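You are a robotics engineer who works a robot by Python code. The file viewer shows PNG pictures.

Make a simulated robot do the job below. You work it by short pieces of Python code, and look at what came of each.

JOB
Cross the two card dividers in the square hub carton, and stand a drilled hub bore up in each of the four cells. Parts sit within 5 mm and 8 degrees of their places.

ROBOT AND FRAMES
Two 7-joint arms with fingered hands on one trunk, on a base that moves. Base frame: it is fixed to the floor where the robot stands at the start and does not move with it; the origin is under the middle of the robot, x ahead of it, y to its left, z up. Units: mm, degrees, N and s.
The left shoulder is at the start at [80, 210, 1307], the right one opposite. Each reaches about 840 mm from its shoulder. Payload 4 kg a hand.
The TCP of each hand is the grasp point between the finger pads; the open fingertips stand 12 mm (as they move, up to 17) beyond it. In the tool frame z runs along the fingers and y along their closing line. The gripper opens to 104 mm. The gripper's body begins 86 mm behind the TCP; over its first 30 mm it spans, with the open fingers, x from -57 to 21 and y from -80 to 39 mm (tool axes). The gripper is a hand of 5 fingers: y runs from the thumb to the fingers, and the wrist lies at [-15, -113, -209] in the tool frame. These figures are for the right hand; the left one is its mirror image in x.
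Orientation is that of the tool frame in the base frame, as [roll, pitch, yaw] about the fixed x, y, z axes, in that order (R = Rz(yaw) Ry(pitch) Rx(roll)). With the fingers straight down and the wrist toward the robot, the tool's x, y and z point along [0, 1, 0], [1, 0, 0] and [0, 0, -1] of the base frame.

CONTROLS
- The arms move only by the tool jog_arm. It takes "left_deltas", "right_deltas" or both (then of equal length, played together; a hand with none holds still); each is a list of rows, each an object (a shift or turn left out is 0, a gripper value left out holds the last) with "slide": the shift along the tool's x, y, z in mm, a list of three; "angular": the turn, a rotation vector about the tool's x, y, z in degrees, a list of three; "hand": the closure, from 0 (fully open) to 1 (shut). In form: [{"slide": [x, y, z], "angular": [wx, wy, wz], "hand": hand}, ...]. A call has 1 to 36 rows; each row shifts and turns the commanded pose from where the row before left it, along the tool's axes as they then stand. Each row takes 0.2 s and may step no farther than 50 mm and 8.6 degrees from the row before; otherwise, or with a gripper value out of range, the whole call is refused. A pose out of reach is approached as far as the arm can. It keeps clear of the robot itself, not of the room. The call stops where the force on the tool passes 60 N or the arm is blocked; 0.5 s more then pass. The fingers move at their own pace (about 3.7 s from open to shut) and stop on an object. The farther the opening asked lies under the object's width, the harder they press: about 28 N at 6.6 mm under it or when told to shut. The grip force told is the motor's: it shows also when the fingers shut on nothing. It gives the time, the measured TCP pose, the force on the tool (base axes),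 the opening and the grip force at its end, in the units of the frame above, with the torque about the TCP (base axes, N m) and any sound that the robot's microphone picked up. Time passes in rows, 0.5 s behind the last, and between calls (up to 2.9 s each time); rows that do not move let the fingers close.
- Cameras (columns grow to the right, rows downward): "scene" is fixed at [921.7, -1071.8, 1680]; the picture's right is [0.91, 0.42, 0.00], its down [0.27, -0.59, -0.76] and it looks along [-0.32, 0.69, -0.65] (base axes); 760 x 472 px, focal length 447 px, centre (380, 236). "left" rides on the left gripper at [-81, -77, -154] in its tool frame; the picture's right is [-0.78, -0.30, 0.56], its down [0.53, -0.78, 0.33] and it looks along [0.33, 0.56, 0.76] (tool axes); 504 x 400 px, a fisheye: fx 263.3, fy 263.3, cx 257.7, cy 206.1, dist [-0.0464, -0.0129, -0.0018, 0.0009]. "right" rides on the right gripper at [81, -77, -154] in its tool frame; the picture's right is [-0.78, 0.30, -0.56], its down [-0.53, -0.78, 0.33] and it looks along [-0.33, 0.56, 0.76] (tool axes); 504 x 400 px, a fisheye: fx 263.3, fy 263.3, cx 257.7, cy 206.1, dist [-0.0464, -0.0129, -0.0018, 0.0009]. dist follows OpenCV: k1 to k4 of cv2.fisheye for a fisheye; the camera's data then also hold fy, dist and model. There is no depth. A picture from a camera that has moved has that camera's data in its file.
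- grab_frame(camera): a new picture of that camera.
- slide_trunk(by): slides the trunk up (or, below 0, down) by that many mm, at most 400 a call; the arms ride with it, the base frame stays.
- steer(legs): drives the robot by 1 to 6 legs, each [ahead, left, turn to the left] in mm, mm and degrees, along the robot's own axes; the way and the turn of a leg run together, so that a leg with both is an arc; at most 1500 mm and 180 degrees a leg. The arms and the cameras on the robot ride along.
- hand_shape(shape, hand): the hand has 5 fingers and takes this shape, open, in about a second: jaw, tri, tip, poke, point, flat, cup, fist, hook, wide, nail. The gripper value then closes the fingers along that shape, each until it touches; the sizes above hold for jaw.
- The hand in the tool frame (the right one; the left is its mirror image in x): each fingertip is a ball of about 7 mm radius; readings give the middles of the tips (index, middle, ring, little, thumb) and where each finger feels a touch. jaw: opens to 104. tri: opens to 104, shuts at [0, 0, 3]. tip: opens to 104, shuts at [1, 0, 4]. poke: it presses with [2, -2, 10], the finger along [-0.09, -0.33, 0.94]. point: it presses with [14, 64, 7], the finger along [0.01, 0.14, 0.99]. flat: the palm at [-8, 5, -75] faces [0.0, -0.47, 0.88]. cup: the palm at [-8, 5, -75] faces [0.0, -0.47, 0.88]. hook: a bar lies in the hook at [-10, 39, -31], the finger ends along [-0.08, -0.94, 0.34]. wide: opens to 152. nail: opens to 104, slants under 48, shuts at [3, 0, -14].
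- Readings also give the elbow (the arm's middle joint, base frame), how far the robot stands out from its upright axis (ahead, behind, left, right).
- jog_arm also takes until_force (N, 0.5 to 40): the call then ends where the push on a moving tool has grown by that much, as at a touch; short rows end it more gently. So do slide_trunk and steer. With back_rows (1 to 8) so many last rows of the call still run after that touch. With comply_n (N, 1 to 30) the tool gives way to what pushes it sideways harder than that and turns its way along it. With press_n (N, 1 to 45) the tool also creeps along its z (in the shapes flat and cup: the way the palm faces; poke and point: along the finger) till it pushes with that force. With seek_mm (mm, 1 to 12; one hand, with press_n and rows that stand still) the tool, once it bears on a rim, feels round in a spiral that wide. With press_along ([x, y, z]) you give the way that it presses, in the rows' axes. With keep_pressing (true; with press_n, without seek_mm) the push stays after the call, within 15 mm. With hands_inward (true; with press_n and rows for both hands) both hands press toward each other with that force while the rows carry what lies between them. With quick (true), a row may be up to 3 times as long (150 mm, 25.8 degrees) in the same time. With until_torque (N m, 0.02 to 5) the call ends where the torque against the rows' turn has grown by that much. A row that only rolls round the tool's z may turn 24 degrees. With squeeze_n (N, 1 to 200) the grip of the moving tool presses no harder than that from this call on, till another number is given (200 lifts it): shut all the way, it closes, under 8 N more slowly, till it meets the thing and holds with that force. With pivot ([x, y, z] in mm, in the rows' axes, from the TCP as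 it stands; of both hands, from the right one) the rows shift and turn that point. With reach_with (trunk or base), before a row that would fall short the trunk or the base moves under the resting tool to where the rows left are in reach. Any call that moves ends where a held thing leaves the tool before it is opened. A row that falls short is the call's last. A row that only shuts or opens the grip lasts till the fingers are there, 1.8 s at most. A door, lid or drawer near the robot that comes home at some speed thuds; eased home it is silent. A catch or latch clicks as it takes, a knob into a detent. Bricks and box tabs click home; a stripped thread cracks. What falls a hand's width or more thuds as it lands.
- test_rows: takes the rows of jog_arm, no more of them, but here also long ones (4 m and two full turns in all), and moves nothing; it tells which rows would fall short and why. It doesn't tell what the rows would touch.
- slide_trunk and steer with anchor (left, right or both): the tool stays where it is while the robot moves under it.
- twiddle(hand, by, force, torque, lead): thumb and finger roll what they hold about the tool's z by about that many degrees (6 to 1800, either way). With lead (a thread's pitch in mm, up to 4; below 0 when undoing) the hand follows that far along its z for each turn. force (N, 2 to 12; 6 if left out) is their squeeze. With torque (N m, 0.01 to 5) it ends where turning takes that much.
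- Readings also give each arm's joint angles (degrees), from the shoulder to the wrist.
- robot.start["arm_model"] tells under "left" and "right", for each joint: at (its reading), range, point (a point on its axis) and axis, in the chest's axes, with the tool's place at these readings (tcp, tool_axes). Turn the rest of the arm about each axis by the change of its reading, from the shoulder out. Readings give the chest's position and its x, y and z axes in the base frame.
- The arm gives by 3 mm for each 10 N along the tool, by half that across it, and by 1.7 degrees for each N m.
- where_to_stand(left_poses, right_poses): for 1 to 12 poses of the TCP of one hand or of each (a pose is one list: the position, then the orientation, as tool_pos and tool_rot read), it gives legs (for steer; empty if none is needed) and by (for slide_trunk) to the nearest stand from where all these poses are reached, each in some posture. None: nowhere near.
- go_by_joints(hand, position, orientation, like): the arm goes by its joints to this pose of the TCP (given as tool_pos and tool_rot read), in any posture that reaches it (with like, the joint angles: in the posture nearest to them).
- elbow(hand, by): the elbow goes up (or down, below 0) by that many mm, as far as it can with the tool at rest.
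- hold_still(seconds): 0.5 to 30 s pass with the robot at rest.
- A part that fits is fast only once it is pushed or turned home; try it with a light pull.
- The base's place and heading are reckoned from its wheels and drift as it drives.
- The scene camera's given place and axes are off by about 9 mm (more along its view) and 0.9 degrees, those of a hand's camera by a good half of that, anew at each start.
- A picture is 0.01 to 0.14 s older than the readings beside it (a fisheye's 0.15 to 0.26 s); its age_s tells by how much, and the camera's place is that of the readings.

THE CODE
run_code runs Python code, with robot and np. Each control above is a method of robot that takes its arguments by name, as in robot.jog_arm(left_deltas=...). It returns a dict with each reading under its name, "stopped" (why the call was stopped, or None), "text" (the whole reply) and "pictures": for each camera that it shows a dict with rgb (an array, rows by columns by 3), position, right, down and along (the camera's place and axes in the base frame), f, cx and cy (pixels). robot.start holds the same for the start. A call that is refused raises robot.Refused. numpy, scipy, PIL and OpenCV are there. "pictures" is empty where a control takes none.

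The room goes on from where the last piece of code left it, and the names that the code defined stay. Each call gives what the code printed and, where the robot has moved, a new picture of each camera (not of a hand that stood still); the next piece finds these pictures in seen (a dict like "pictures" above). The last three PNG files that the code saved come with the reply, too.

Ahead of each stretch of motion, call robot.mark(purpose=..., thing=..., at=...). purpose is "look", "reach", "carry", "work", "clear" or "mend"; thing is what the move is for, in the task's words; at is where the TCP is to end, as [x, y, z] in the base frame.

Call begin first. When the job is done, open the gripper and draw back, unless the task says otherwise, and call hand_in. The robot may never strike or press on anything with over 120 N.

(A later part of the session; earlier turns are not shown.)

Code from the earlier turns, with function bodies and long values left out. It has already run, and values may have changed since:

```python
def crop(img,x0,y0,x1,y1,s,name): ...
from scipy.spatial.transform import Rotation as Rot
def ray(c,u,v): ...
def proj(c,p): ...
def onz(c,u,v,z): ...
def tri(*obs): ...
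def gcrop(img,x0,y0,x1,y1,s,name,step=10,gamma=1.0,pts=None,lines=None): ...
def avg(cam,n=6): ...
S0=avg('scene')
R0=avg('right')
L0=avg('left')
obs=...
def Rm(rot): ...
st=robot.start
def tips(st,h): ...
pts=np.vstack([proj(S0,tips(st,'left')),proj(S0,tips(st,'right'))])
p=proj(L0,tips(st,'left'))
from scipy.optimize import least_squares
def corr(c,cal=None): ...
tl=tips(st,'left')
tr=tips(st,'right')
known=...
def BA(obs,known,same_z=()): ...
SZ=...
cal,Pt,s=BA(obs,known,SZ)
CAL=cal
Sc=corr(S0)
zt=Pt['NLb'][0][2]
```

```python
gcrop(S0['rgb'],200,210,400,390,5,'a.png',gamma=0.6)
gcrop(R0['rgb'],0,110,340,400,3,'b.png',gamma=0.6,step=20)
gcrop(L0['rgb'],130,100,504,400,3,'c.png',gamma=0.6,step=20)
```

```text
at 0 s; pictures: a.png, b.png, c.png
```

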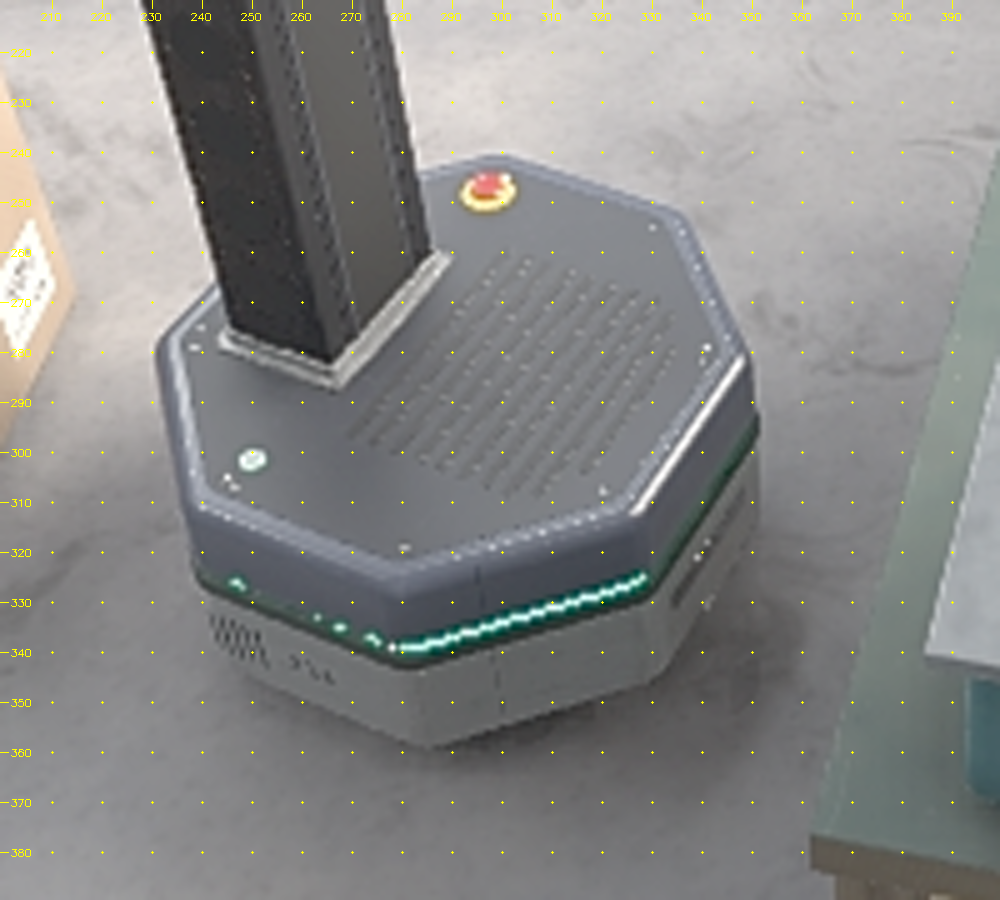

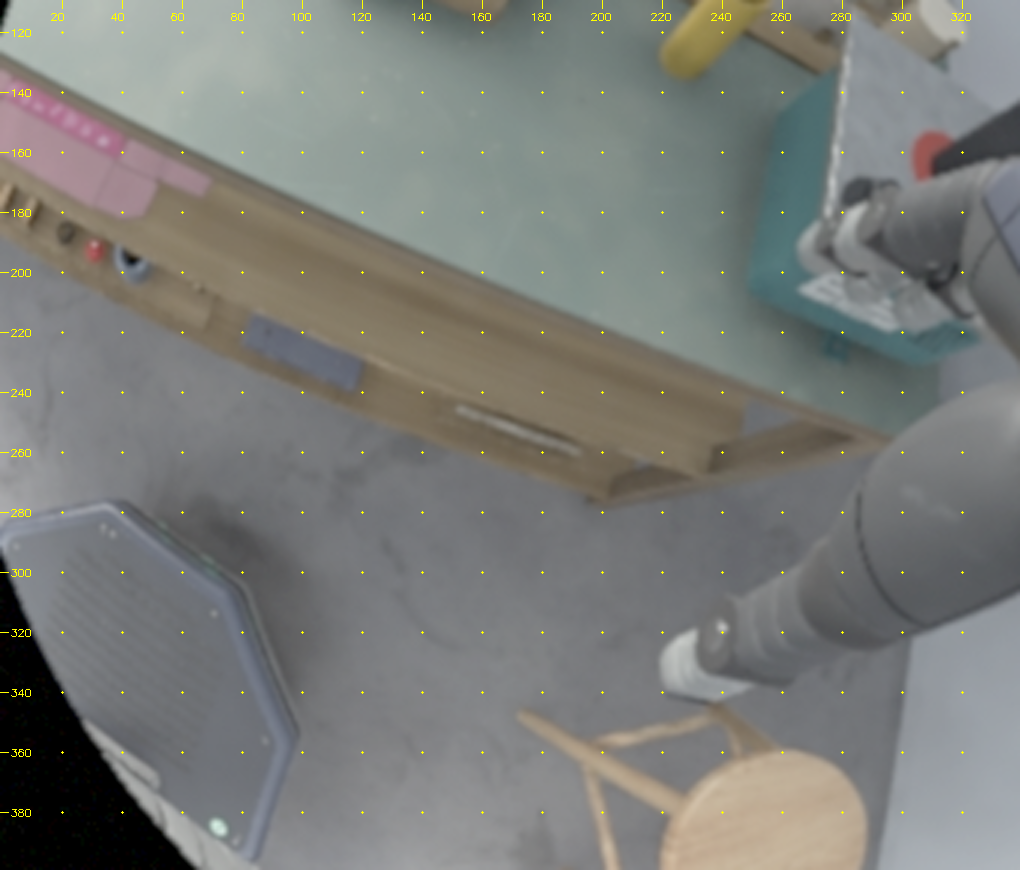

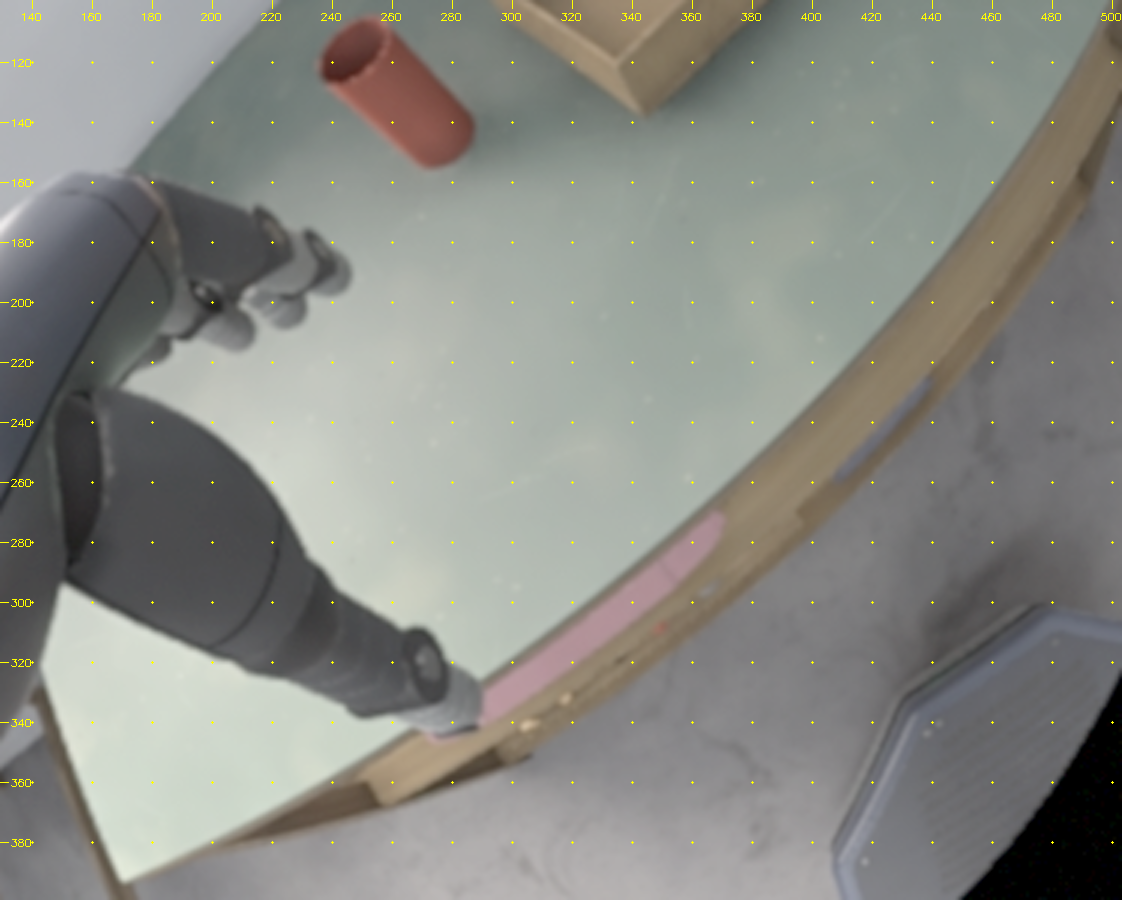

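```python
obs.update({'btn':[(S0,250,301.3),(R0,72,384.7)],'sc1':[(S0,280.5,319),(R0,87.5,356)],'sc2':[(S0,320.3,307.5),(R0,70.7,313.5),(L0,481,313)],'sc3':[(S0,341,279),(R0,33.6,285),(L0,438.3,343.5)],'sc4':[(S0,330,255),(L0,417.5,386.3)]})
obs['tabNL']=[(S0,431.5,122.7),(L0,169.7,393.3)]
SZ.append(('sc1','sc2','sc3','sc4'))
cal,Pt,s=BA(obs,known,SZ);CAL=cal
print({k:v.round(2) for k,v in cal.items()}, np.abs(s.fun).max(), s.cost)
for k,v in Pt.items(): print(k,*v)
Sc=corr(S0);Rc=corr(R0);Lc=corr(L0)
print('front corner',tri((Sc,329,327),(Rc,82,304),(Lc,475,301)),tri((Sc,351.5,293),(Rc,40,276),(Lc,429,331)))
zt=Pt['NLb'][0][2]
a=onz(Sc,362,376,zt);b=Pt['tabNL'][0];TH=np.degrees(np.arctan2(a[0]-b[0],b[1]-a[1]));print(a,b,TH)
RT=Rot.from_euler('z',TH,degrees=True).as_matrix()
print('edge',a@RT,b@RT,'foot',onz(Rc,195,276,0)@RT,onz(Lc,306,351,0)@RT)
for z in (100,150,200,250): print(z,onz(Rc,120,248,z)@RT,onz(Rc,202,275,z)@RT,onz(Lc,258,367,z)@RT)
print('stool',tri((Sc,190,445),(Rc,254,386))[0]@RT, onz(Rc,173,347,0)@RT,onz(Sc,275,455,0)@RT)
for k,v in Pt.items(): print(k,(v[0]@RT).round(1))
```

```text
{'scene': array([-7.35,  6.12,  3.82,  0.  ,  0.59,  0.17]), 'right': array([-1.06, -2.67, -2.14, -0.42, -0.44, -0.76]), 'left': array([ 4.1 ,  2.29,  3.16, -0.15,  0.27, -0.15])} 2.173059160819622 21.43917318625728
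NL [708.4  78.4 820.8] [2.1 1.5 2.5]
FL [860.9 111.9 820.8] [2.8 1.8 2.5]
FR [894.2 -41.8 820.8] [2.9 1.8 2.5]
NR [740.4 -73.8 820.8] [2.2 1.7 2.5]
NLb [709.7  78.5 763.1] [2.3 1.6 2.8]
NRb [740.6 -72.7 763.1] [2.4 1.6 2.8]
boardNL [ 877.4 -113.5  769.8] [2.9 1.9 3.2]
redtop [796.4 199.  871.9] [2.8 1.8 2.7]
yeltop [ 830.2 -216.9  871.7] [2.6 1.8 2.5]
h1 [1054.6 -153.   864.6] [3.7 2.8 3. ]
h2 [1121.8 -250.   864.7] [4.  2.7 3. ]
h3 [1105.9 -357.9  864.7] [4.  2.9 3. ]
h4 [1001.3 -389.1  864.7] [3.5 2.7 3. ]
mFL [ 862.6 -292.4  893.7] [2.9 2.1 2.6]
pin [ 776.9 -422.1 1000.6] [2.6 2.3 2.1]
d1slot [ 956.9 -268.   824.9] [3.3 2.4 2.9]
d2slot [1014.3 -255.7  824.9] [3.6 2.5 2.9]
d1L [ 940.  -194.8  824.8] [3.2 2.3 2.9]
d2L [ 998.9 -183.2  824.9] [3.4 2.2 2.9]
boardFL [1130.1  -57.1  769.8] [4.2 2.8 3.2]
tabNL [378.5 684.5 763.1] [2.7 6.8 2.8]
btn [ -69.6 -179.2  259.4] [5.6 3.3 8.1]
sc1 [  94.1 -202.5  256.4] [4.2 2.9 6.5]
sc2 [210.8 -87.1 256.4] [3.4 2.6 6.5]
sc3 [210.5  92.2 256.4] [3.3 2.8 6.5]
sc4 [ 92.9 205.3 256.4] [4.1 3.4 6.5]
front corner (array([ 256.5, -103.9,  173.5]), [3.0, 7.8, 5.6]) (array([253.5, 105.6, 169.4]), [2.4, 3.7, 6.1])
[ 650.07164597 -576.47402831  763.1       ] [378.5 684.5 763.1] 12.153953373911905
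edge [ 514.13017021 -700.41817387  763.1       ] [514.13017021 589.46812304 763.1       ] foot [ 535.01899676 -659.19738349    0.        ] [531.23004826 555.36731451   0.        ]
100 [ 524.44348394 -257.98186671  100.        ] [ 530.89956476 -658.17859607  100.        ] [573.97939139 767.71503881 100.        ]
150 [ 514.81024204 -257.16143384  150.        ] [ 520.98415795 -639.86744761  150.        ] [566.94018513 732.90037854 150.        ]
200 [ 505.17700013 -256.34100097  200.        ] [ 511.06875114 -621.55629916  200.        ] [559.90097888 698.08571828 200.        ]
250 [ 495.54375823 -255.5205681   250.        ] [ 501.15334433 -603.2451507   250.        ] [552.86177262 663.27105801 250.        ]
stool [  72.6784036  -811.49088698  441.3       ] [ 151.77424472 -616.97232775    0.        ] [ 151.85700935 -625.77965999    0.        ]
NL [709.  -72.5 820.8]
FL [865.2 -71.9 820.8]
FR [ 865.4 -229.1  820.8]
NR [ 708.3 -228.   820.8]
NLb [710.3 -72.7 763.1]
NRb [ 708.7 -227.   763.1]
boardNL [ 833.8 -295.7  769.8]
redtop [820.4  26.9 871.9]
yeltop [ 765.9 -386.8  871.7]
h1 [ 998.7 -371.6  864.6]
h2 [1044.  -480.6  864.7]
h3 [1005.8 -582.7  864.7]
h4 [ 896.9 -591.2  864.7]
mFL [ 781.7 -467.5  893.7]
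pin [ 670.6 -576.2 1000.6]
d1slot [ 879.  -463.5  824.9]
d2slot [ 937.7 -463.5  824.9]
d1L [ 877.9 -388.3  824.8]
d2L [ 937.9 -389.4  824.9]
boardFL [1092.7 -293.8  769.8]
tabNL [514.1 589.5 763.1]
btn [-105.8 -160.5  259.4]
sc1 [  49.4 -217.8  256.4]
sc2 [ 187.7 -129.5  256.4]
sc3 [225.2  45.8 256.4]
sc4 [134.  181.1 256.4]
at 0 s; pictures: none, as the robot has not moved
```

```python
AM=robot.start['arm_model']
def rv(a,deg): 
    a=np.array(a,float);a=a/np.linalg.norm(a);t=np.radians(deg);K=np.array([[0,-a[2],a[1]],[a[2],0,-a[0]],[-a[1],a[0],0]])
    return np.eye(3)+np.sin(t)*K+(1-np.cos(t))*K@K
def fk(h,q):
    m=AM[h];R=np.eye(3);t=np.zeros(3);P=[];A=[]
    for i in range(7):
        p=np.array(m['point'][i]);a=np.array(m['axis'][i])
        P.append(R@p+t);A.append(R@a)
        Ri=rv(a,q[i]-m['at'][i]); t=R@(p-Ri@p)+t; R=R@Ri
    return R@np.array(m['tcp'])+t,R@np.array(m['tool_axes']).T,np.array(P),np.array(A)
def ik(h,p,R,q0,it=60):
    q=np.array(q0,float);rg=np.array(AM[h]['range'])
    for i in range(it):
        pp,RR,P,A=fk(h,q)
        e=np.r_[(p-pp)/300,Rot.from_matrix(R@RR.T).as_rotvec()]
        if np.linalg.norm(e)<1e-4: break
        J=np.vstack([np.cross(A,pp-P).T/300,A.T])
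        dq=J.T@np.linalg.solve(J@J.T+1e-4*np.eye(6),e);dq*=min(1,0.25/np.abs(dq).max())
        q=np.clip(q+np.degrees(dq),rg[:,0],rg[:,1])
    return q,np.linalg.norm(e)*300
DOWN=np.array([[0,1,0],[1,0,0],[0,0,-1.]]).T
def Rz(d): return rv([0,0,1],d)
def Rx(d): return rv([1,0,0],d)
def Ry(d): return rv([0,1,0],d)
sl={'h1':[(567.5,270.5),(590.5,273),(581,284.5)],'h2':[(600,302),(620.5,316),(599,319)],'h3':[(599,335.5),(606,357),(581,345)],'h4':[(541,329),(557.5,347.5),(531.5,344)]}
for k,v in sl.items():
    p=np.array([onz(Sc,*a,864.7)@RT for a in v]);c=p.mean(0);d=p-c
    print(k,c.round(1),np.degrees(np.arctan2(d[:,1],d[:,0])).round(0),np.hypot(d[:,0],d[:,1]).round(1))
# circles overlay
def circ(c,r,R=np.eye(3),n=48):
    a=np.linspace(0,2*np.pi,n);return np.array(c)+np.stack([r*np.cos(a),r*np.sin(a),0*a],1)@R.T
L=[]
for k in sl:
    c=np.array([onz(Sc,*a,864.7) for a in sl[k]]).mean(0)
    L+=[proj(Sc,circ(c,34)),proj(Sc,circ(c-[0,0,95],34))]
gcrop(S0['rgb'],495,255,640,405,7,'a.png',lines=L)
```

```text
h1 [ 998.3 -370.8  864.7] [154.  31. -91.] [31.  32.7 30.1]
h2 [1045.  -480.   864.7] [ 108.   -9. -129.] [31.1 30.2 31.7]
h3 [1006.  -583.   864.7] [  68.  -55. -171.] [32.3 31.  30.3]
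h4 [ 896.9 -591.7  864.7] [  96.  -25. -148.] [29.9 31.8 30.3]
at 0 s; pictures: a.png
```

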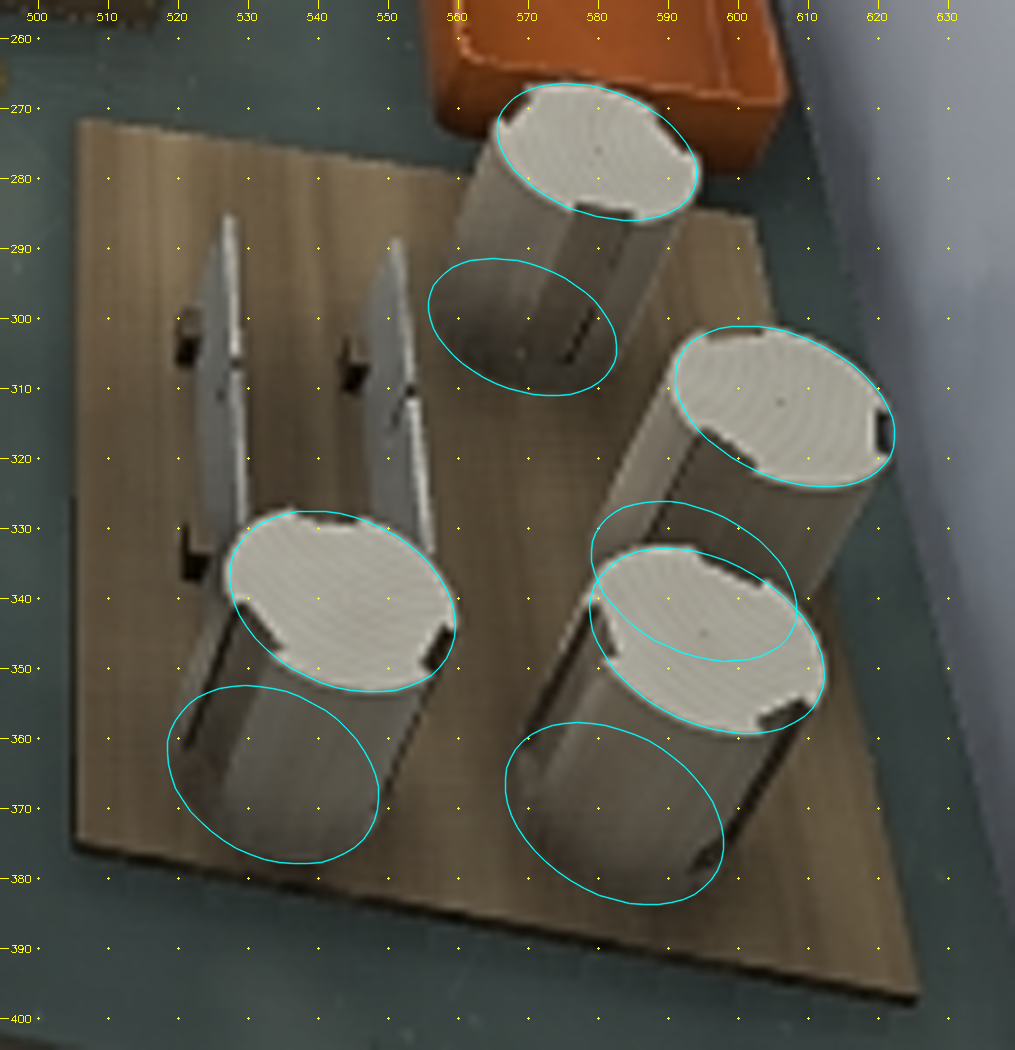

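```python
def segdist(a,b,c,d,n=25):
    A=a+np.linspace(0,1,n)[:,None]*(b-a);B=c+np.linspace(0,1,n)[:,None]*(d-c)
    return np.sqrt(((A[:,None]-B[None])**2).sum(2)).min()
WR={'right':np.array([-15,-113,-209.]),'left':np.array([15,-113,-209.])}
def elb(S,W,sw,h):
    d=W-S;D=np.linalg.norm(d);n=d/D;r=np.sqrt(max(300.7**2-D*D/4,0))
    dn=np.array([0,0,-1.]);dn=dn-n*(dn@n);dn/=np.linalg.norm(dn);out=np.cross(dn,n)*(1 if h=='right' else -1)
    return (S+W)/2+r*(np.cos(np.radians(sw))*dn+np.sin(np.radians(sw))*out),D
def spin_clear(E,W):
    return min(segdist(E,W,np.array([670,-576,893.]),np.array([670,-576,990.]))-26,segdist(E,W,np.array([670,-576,1000.]),np.array([670,-576,1028.]))-5)-48
poses={'h1':('right',[998,-371,845],Rz(-5)@DOWN),'h2':('right',[1045,-480,845],Rz(-46)@DOWN),'h2b':('right',[1045,-480,845],Rz(-10)@DOWN),'h3':('right',[1006,-583,845],Rz(-17)@DOWN),'h4':('right',[897,-592,845],Rz(-62)@DOWN),
'd1':('right',[879,-440,817],DOWN),'d2':('right',[938,-510,817],DOWN),
'Bput':('right',[837,-150,815],Rz(90)@DOWN),'Aput':('left',[787,-110,815],DOWN),'Aput2':('left',[760,-150,815],Rz(-90)@DOWN),'cFR':('left',[826,-189,845],Rz(-45)@DOWN)}
for (u0,v0,hd,zs) in [(222,-200,22.5,1230),(222,-240,22.5,1200),(225,-240,30,1200),(240,-260,45,1180),(240,-240,0,1150)]:
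    print(u0,v0,hd,zs)
    for k,(h,p,R) in poses.items():
        S=np.array([u0,v0,zs])+Rz(hd)@[81,-210 if h=='right' else 210,0];W=np.array(p)+R@WR[h]
        print('  ',k,round(elb(S,W,0,h)[1]),[round(spin_clear(elb(S,W,sw,h)[0],W)) for sw in (-20,0,30,60,90)])
def eul(R): return list(Rot.from_matrix(R).as_euler('xyz',degrees=True))
print(robot.where_to_stand(right_poses=[list(RT@p)+eul(RT@R) for h,p,R in poses.values() if h=='right'],left_poses=[list(RT@p)+eul(RT@R) for h,p,R in poses.values() if h=='left'])['text'])
```

```text
222 -200 22.5 1230
   h1 537 [166, 134, 85, 63, 82]
   h2 606 [161, 161, 161, 161, 161]
   h2b 592 [116, 103, 89, 84, 92]
   h3 581 [60, 44, 25, 24, 43]
   h4 505 [75, 51, 15, 2, 27]
   d1 449 [80, 67, 37, 13, 18]
   d2 518 [50, 29, -4, -16, 2]
   Bput 527 [232, 195, 130, 88, 106]
   Aput 516 [408, 408, 408, 408, 408]
   Aput2 599 [474, 475, 476, 476, 476]
   cFR 581 [415, 416, 416, 416, 416]
222 -240 22.5 1200
   h1 528 [151, 115, 56, 30, 56]
   h2 597 [133, 122, 110, 106, 112]
   h2b 577 [94, 71, 44, 36, 55]
   h3 560 [39, 14, -13, -11, 27]
   h4 486 [65, 36, -10, -24, 16]
   d1 429 [76, 59, 21, -8, 0]
   d2 496 [42, 16, -26, -41, -7]
   Bput 525 [215, 175, 104, 59, 80]
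   Aput 497 [408, 408, 408, 408, 408]
   Aput2 586 [463, 470, 476, 476, 476]
   cFR 566 [410, 415, 416, 416, 416]
225 -240 30 1200
   h1 506 [162, 124, 56, 20, 52]
   h2 575 [142, 115, 78, 67, 83]
   h2b 559 [105, 75, 34, 21, 49]
   h3 546 [49, 20, -15, -17, 27]
   h4 470 [73, 43, -5, -23, 16]
   d1 412 [79, 64, 27, -5, 2]
   d2 481 [50, 24, -20, -37, -7]
   Bput 499 [227, 183, 101, 46, 71]
   Aput 521 [408, 408, 408, 408, 408]
   Aput2 611 [471, 471, 471, 471, 471]
   cFR 591 [413, 415, 416, 416, 416]
240 -260 45 1180
   h1 457 [180, 138, 55, -5, 37]
   h2 528 [166, 124, 54, 20, 52]
   h2b 517 [127, 88, 23, -6, 33]
   h3 512 [68, 33, -23, -36, 21]
   h4 431 [85, 55, 0, -24, 10]
   d1 370 [83, 71, 34, -2, 1]
   d2 445 [63, 37, -12, -41, -13]
   Bput 444 [245, 193, 94, 19, 52]
   Aput 549 [407, 408, 408, 408, 408]
   Aput2 646 [465, 465, 465, 465, 465]
   cFR 622 [414, 414, 414, 414, 414]
240 -240 0 1150
   h1 576 [123, 100, 66, 52, 64]
   h2 643 [109, 109, 109, 109, 109]
   h2b 618 [76, 76, 76, 76, 76]
   h3 592 [19, 7, -8, -6, 10]
   h4 521 [46, 18, -22, -33, 1]
   d1 462 [67, 48, 9, -21, -11]
   d2 524 [23, -1, -39, -48, -20]
   Bput 577 [187, 161, 121, 97, 105]
   Aput 380 [403, 408, 408, 408, 408]
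   Aput2 471 [430, 467, 476, 476, 476]
   cFR 451 [393, 414, 416, 416, 416]
legs: None
by: None
at 0 s; pictures: scene
```

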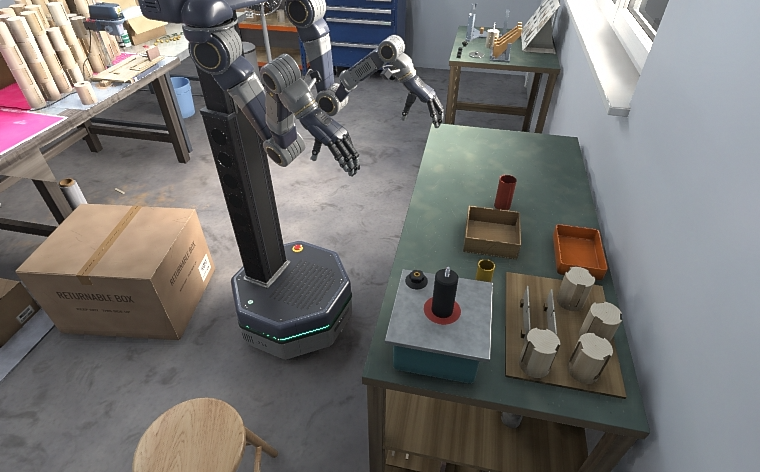

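```python
robot.mark(purpose='reach',thing='card divider',at=[1010,-235,817])
r=robot.hand_shape(shape='tri',hand='right');print(r['text'])
```

```text
t: 0.9
left_tool_pos: [485.9, 203.3, 1007.1]
left_tool_rot: [-179.8, 0.0, 90.0]
left_contact_force: [-0.3, 0.2, -0.2]
left_moment: [0.0, -0.01, 0.02]
left_opening: 103.6
left_gripper_force: 0.1
left_shape: jaw
left_fingertips: [[-6.3, 57.2, 3.1], [10.9, 59.3, 3.7], [27.7, 59.4, 0.3], [43.4, 57.4, -18.1], [0.4, -59.8, 2.1]]
left_joint angles: [4.6, 17.0, -3.4, 111.7, 1.6, -91.7, -0.4]
left_elbow: [151.3, 218.1, 1015.2]
right_tool_pos: [422.1, -252.3, 1089.5]
right_tool_rot: [-179.8, 0.1, 90.0]
right_contact_force: [-0.2, 0.0, 0.1]
right_moment: [0.01, -0.01, 0.02]
right_opening: 101.9
right_gripper_force: 0.0
right_shape: tri
right_fingertips: [[8.5, 58.1, 3.1], [-9.1, 58.6, 4.1], [-24.7, -8.8, -50.2], [-36.8, -9.3, -56.6], [0.0, -59.5, 1.8]]
right_joint angles: [-16.8, 29.5, 35.2, 126.3, -5.1, -115.4, -23.7]
right_elbow: [203.6, -161.7, 1035.0]
trunk travel left (down, up): [-682.0, 158.0]
robot x, y, heading: [-1.2, -2.0, 0.2]
stands out: [562.0, 270.0, 280.0, 315.0]
chest position: [3.7, -0.9, 1306.6]
chest axes: [[1.0, 0.0, -0.0021], [0.0, 1.0, 0.0], [0.0021, 0.0, 1.0]]
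at 1 s; pictures: scene
```

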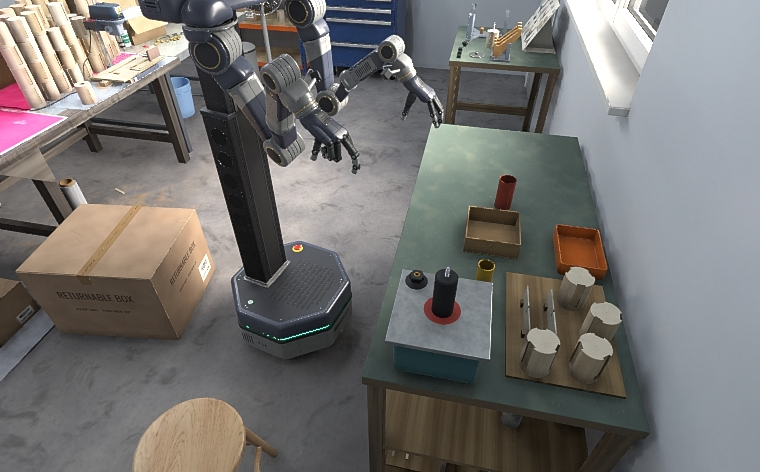

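```python
last=r
def shot(cam,n=5):
    fs=[robot.grab_frame(camera=cam)['pictures'][cam] for i in range(n)]
    c=dict(fs[0]); c['rgb']=np.mean([f['rgb'].astype(float) for f in fs],0).round().astype(np.uint8);c['name']=cam
    c['st']={k:v for k,v in last.items() if k not in('pictures','text')}
    return c
S1=shot('scene');R1=shot('right')
gcrop(S1['rgb'],290,105,375,185,12,'a.png',pts=proj(corr(S1),tips(r,'right')),gamma=0.6)
gcrop(R1['rgb'],190,160,390,360,5,'b.png',pts=proj(corr(R1),tips(r,'right')),gamma=0.6)
```

```text
at 1 s; pictures: a.png, b.png
```

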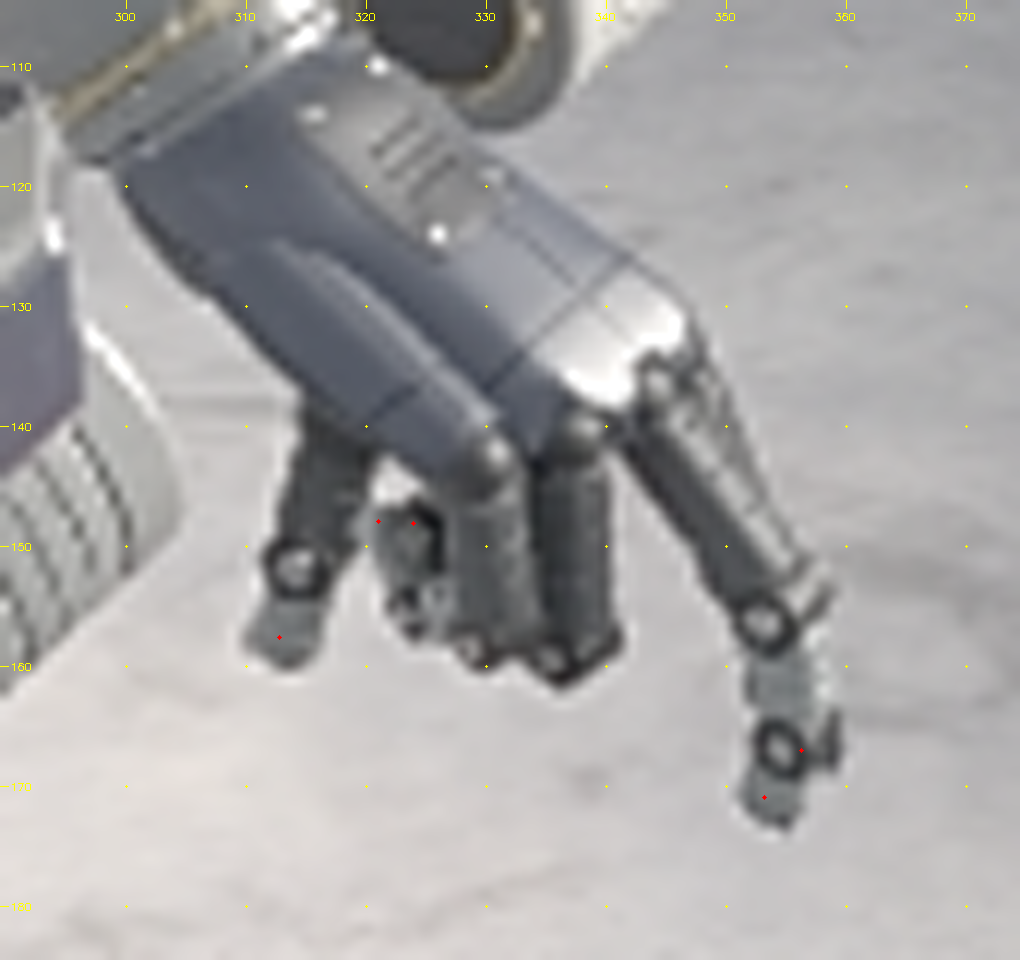

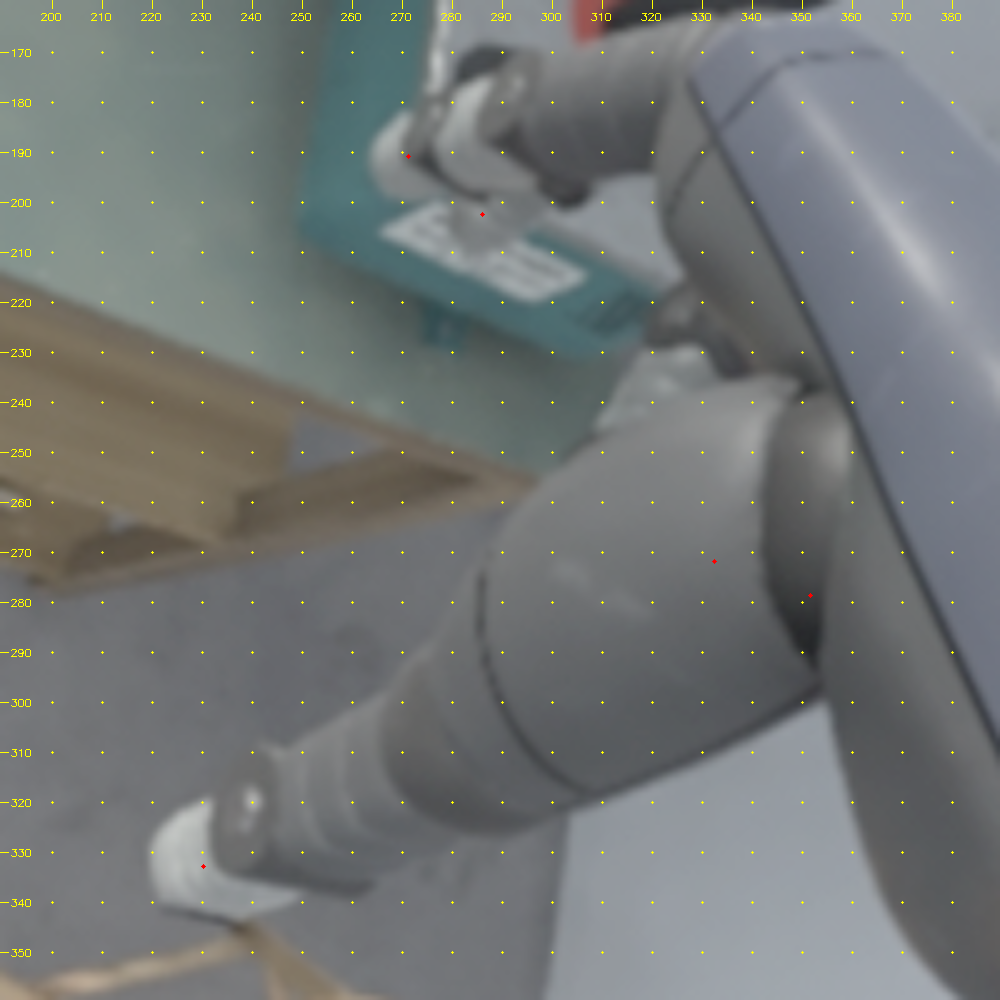

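```python
def pose(r,h): return np.array(r[h+'_tool_pos'],float),Rm(r[h+'_tool_rot'])
def onplane(c,u,v,p,n):
    o,d=ray(c,u,v);return o+d*((p-o)@n)/(d@n)
p,R=pose(last,'right')
for nm,(u,v,x) in {'ringPIP':(336.8,158.7,-29),'ringDIP':(326,155,-27),'litPIP':(330,158,-44),'litDIP':(323.5,154.5,-40),'midPIP':(353.5,156,-10),'midDIP':(354.7,166.5,-9),'midMCP':(344,136,-12)}.items():
    print(nm,(R.T@(onplane(corr(S1),u,v,p+R[:,0]*x,R[:,0])-p)).round(0))
print(R.T@(tri((corr(S1),336.8,158.7),(corr(R1),328,226))[0]-p))
poses={'h1':('right',[998,-371,854],Rz(-5)@DOWN),'h2':('right',[1045,-480,854],Rz(-46)@DOWN),'h3':('right',[1006,-583,854],Rz(-17)@DOWN),'h4':('right',[897,-592,854],Rz(-62)@DOWN),
'd1':('right',[879,-440,817],DOWN),'d2':('right',[938,-490,817],DOWN),
'Bput':('right',[837,-150,815],Rz(90)@DOWN),'Aput':('left',[787,-110,815],DOWN),'Aput2':('left',[760,-150,815],Rz(-90)@DOWN),'cFR':('left',[826,-189,852],Rz(-20)@DOWN),'cFL':('left',[826,-111,852],Rz(-10)@DOWN),'cNR':('left',[748,-189,852],Rz(-45)@DOWN)}
for hd in (20,25,30,35):
  for v0 in (-170,-200,-230):
    for zs in (1170,1220):
        u0=508-282*np.cos(np.radians(abs(hd-22.5)));D={};C={}
        for k,(h,p,R) in poses.items():
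            S=np.array([u0,v0,zs])+Rz(hd)@[81,-210 if h=='right' else 210,0];W=np.array(p)+R@WR[h]
            D[k]=round(elb(S,W,0,h)[1]);C[k]=[round(spin_clear(elb(S,W,sw,h)[0],W)) for sw in (0,30)]
        print(hd,v0,zs,{k:D[k] for k in('h2','h3','cFR','Aput2')},{k:C[k] for k in ('h3','h4','d2')})
```

```text
ringPIP [-29.  27. -33.]
ringDIP [-27.  -3. -34.]
litPIP [-44.  17. -40.]
litDIP [-40.  -2. -43.]
midPIP [-10.  61. -38.]
midDIP [ -9.  63. -10.]
midMCP [-12.  40. -87.]
[-28.75947198  29.88096105 -34.15436924]
20 -170 1170 {'h2': 595, 'h3': 576, 'cFR': 541, 'Aput2': 571} {'h3': [38, 17], 'h4': [53, 11], 'd2': [46, 7]}
20 -170 1220 {'h2': 606, 'h3': 587, 'cFR': 553, 'Aput2': 586} {'h3': [56, 40], 'h4': [58, 23], 'd2': [47, 14]}
20 -200 1170 {'h2': 593, 'h3': 565, 'cFR': 531, 'Aput2': 567} {'h3': [24, -3], 'h4': [45, -1], 'd2': [39, -4]}
20 -200 1220 {'h2': 604, 'h3': 576, 'cFR': 544, 'Aput2': 582} {'h3': [40, 19], 'h4': [49, 11], 'd2': [40, 3]}
20 -230 1170 {'h2': 591, 'h3': 555, 'cFR': 523, 'Aput2': 565} {'h3': [10, -20], 'h4': [36, -14], 'd2': [31, -16]}
20 -230 1220 {'h2': 602, 'h3': 567, 'cFR': 536, 'Aput2': 580} {'h3': [25, 0], 'h4': [39, -1], 'd2': [31, -9]}
25 -170 1170 {'h2': 583, 'h3': 569, 'cFR': 559, 'Aput2': 590} {'h3': [41, 15], 'h4': [57, 14], 'd2': [51, 11]}
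25 -170 1220 {'h2': 594, 'h3': 580, 'cFR': 571, 'Aput2': 604} {'h3': [56, 37], 'h4': [61, 25], 'd2': [52, 17]}
25 -200 1170 {'h2': 580, 'h3': 557, 'cFR': 550, 'Aput2': 586} {'h3': [27, -5], 'h4': [49, 2], 'd2': [43, 0]}
25 -200 1220 {'h2': 591, 'h3': 568, 'cFR': 562, 'Aput2': 600} {'h3': [41, 17], 'h4': [53, 13], 'd2': [44, 6]}
25 -230 1170 {'h2': 578, 'h3': 546, 'cFR': 541, 'Aput2': 584} {'h3': [15, -23], 'h4': [40, -11], 'd2': [35, -12]}
25 -230 1220 {'h2': 589, 'h3': 558, 'cFR': 554, 'Aput2': 598} {'h3': [26, -1], 'h4': [44, 1], 'd2': [36, -6]}
30 -170 1170 {'h2': 571, 'h3': 562, 'cFR': 574, 'Aput2': 606} {'h3': [45, 15], 'h4': [62, 18], 'd2': [55, 15]}
30 -170 1220 {'h2': 582, 'h3': 573, 'cFR': 586, 'Aput2': 620} {'h3': [58, 38], 'h4': [66, 29], 'd2': [56, 22]}
30 -200 1170 {'h2': 566, 'h3': 549, 'cFR': 565, 'Aput2': 602} {'h3': [33, -5], 'h4': [54, 6], 'd2': [48, 4]}
30 -200 1220 {'h2': 578, 'h3': 561, 'cFR': 577, 'Aput2': 616} {'h3': [43, 18], 'h4': [58, 17], 'd2': [49, 10]}
30 -230 1170 {'h2': 564, 'h3': 537, 'cFR': 557, 'Aput2': 600} {'h3': [20, -23], 'h4': [46, -7], 'd2': [41, -8]}
30 -230 1220 {'h2': 575, 'h3': 550, 'cFR': 569, 'Aput2': 614} {'h3': [30, 0], 'h4': [49, 4], 'd2': [41, -2]}
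35 -170 1170 {'h2': 558, 'h3': 555, 'cFR': 587, 'Aput2': 620} {'h3': [51, 17], 'h4': [67, 23], 'd2': [60, 21]}
35 -170 1220 {'h2': 570, 'h3': 567, 'cFR': 598, 'Aput2': 634} {'h3': [61, 38], 'h4': [71, 33], 'd2': [61, 26]}
35 -200 1170 {'h2': 553, 'h3': 541, 'cFR': 578, 'Aput2': 617} {'h3': [39, -2], 'h4': [60, 11], 'd2': [54, 9]}
35 -200 1220 {'h2': 565, 'h3': 554, 'cFR': 590, 'Aput2': 630} {'h3': [48, 18], 'h4': [63, 21], 'd2': [54, 15]}
35 -230 1170 {'h2': 549, 'h3': 529, 'cFR': 571, 'Aput2': 615} {'h3': [28, -20], 'h4': [52, -2], 'd2': [46, -2]}
35 -230 1220 {'h2': 561, 'h3': 541, 'cFR': 583, 'Aput2': 628} {'h3': [35, 1], 'h4': [54, 8], 'd2': [46, 3]}
at 1 s; pictures: none, as the robot has not moved
```

```python
robot.mark(purpose='reach',thing='card divider',at=[952,-245,817])
r=robot.hand_shape(shape='tri',hand='left')
tgt=RT@[224,-185,0]-np.array([-1.2,-2,0]);th=TH+28-0.2
leg=(Rz(-th/2-0.2)@tgt)[:2]/np.sinc(np.radians(th/2)/np.pi);print(tgt,leg,th)
r=robot.steer(legs=[[float(leg[0]),float(leg[1]),float(th)]]);last=r;print(r['text'])
```

```text
[ 259.12888694 -131.69251767    0.        ] [ 201.8683512  -217.36718642] 39.9539533739119
t: 4.5
left_tool_pos: [500.1, 334.5, 1006.9]
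left_tool_rot: [-179.9, -0.1, 129.6]
left_contact_force: [-0.3, 0.4, 0.6]
left_moment: [0.03, 0.02, 0.01]
left_opening: 102.1
left_gripper_force: 0.2
left_shape: tri
left_fingertips: [[-9.0, 57.0, 3.0], [9.3, 58.8, 3.9], [24.6, -7.1, -55.3], [36.3, -8.6, -62.0], [0.0, -59.4, 1.9]]
left_joint angles: [4.6, 17.1, -3.4, 111.6, 1.6, -91.7, -0.4]
left_elbow: [233.5, 131.9, 1016.2]
right_tool_pos: [742.0, -54.7, 1088.6]
right_tool_rot: [-179.8, -0.1, 129.7]
right_contact_force: [-0.4, -0.2, -0.6]
right_moment: [-0.03, 0.01, 0.01]
right_opening: 101.9
right_gripper_force: 0.1
right_shape: tri
right_fingertips: [[8.5, 58.1, 3.1], [-9.1, 58.6, 4.1], [-24.2, -7.4, -55.7], [-36.4, -9.2, -61.8], [-0.5, -59.4, 2.2]]
right_joint angles: [-16.8, 29.5, 35.2, 126.2, -5.1, -115.3, -23.7]
right_elbow: [517.0, -125.1, 1037.8]
trunk travel left (down, up): [-682.0, 158.0]
robot x, y, heading: [256.1, -131.7, 39.8]
stands out: [563.0, 270.0, 279.0, 316.0]
chest position: [258.1, -130.6, 1306.5]
chest axes: [[0.7698, 0.6383, -0.0029], [-0.6383, 0.7698, 0.0005], [0.0026, 0.0015, 1.0]]
at 4 s; pictures: scene, right, left
```

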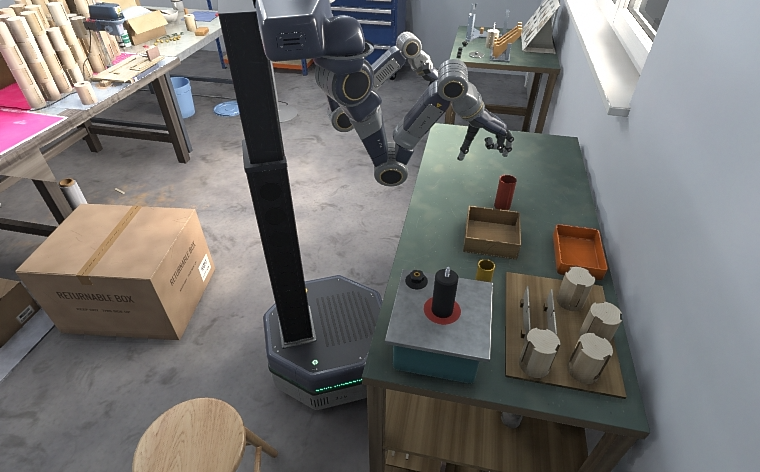

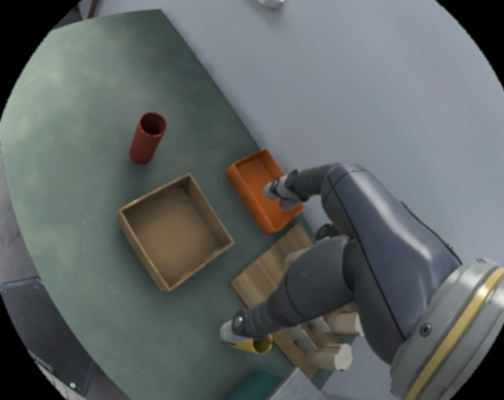

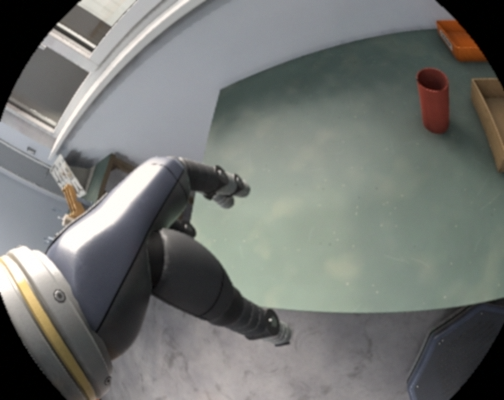

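```python
S2=shot('scene');R2=shot('right');L2=shot('left')
for h,c in (('right',R2),('left',L2)):
    p,R=pose(last,h)
    print(R.T@(c['position']-p),R.T@c['right'],R.T@c['down'],R.T@c['along'])
allp=np.array([v[0] for v in Pt.values()])
gcrop(R2['rgb'],105,100,275,300,6,'a.png',pts=proj(corr(R2),allp),gamma=0.7)
gcrop(R2['rgb'],215,205,375,400,6,'b.png',pts=proj(corr(R2),allp),gamma=0.7)
gcrop(L2['rgb'],380,10,504,190,6,'c.png',pts=proj(corr(L2),allp),gamma=0.7)
```

```text
[  78.97309302  -76.86335718 -153.49503217] [-0.77598779  0.29517627 -0.55748895] [-0.53431178 -0.77728724  0.33228322] [-0.33521953  0.55558784  0.76078136]
[ -81.40902668  -77.7138089  -157.60692967] [-0.77725468 -0.29704612  0.55466357] [ 0.53400632 -0.77740157  0.33218985] [0.33264077 0.55444775 0.7629152 ]
at 4 s; pictures: a.png, b.png, c.png
```

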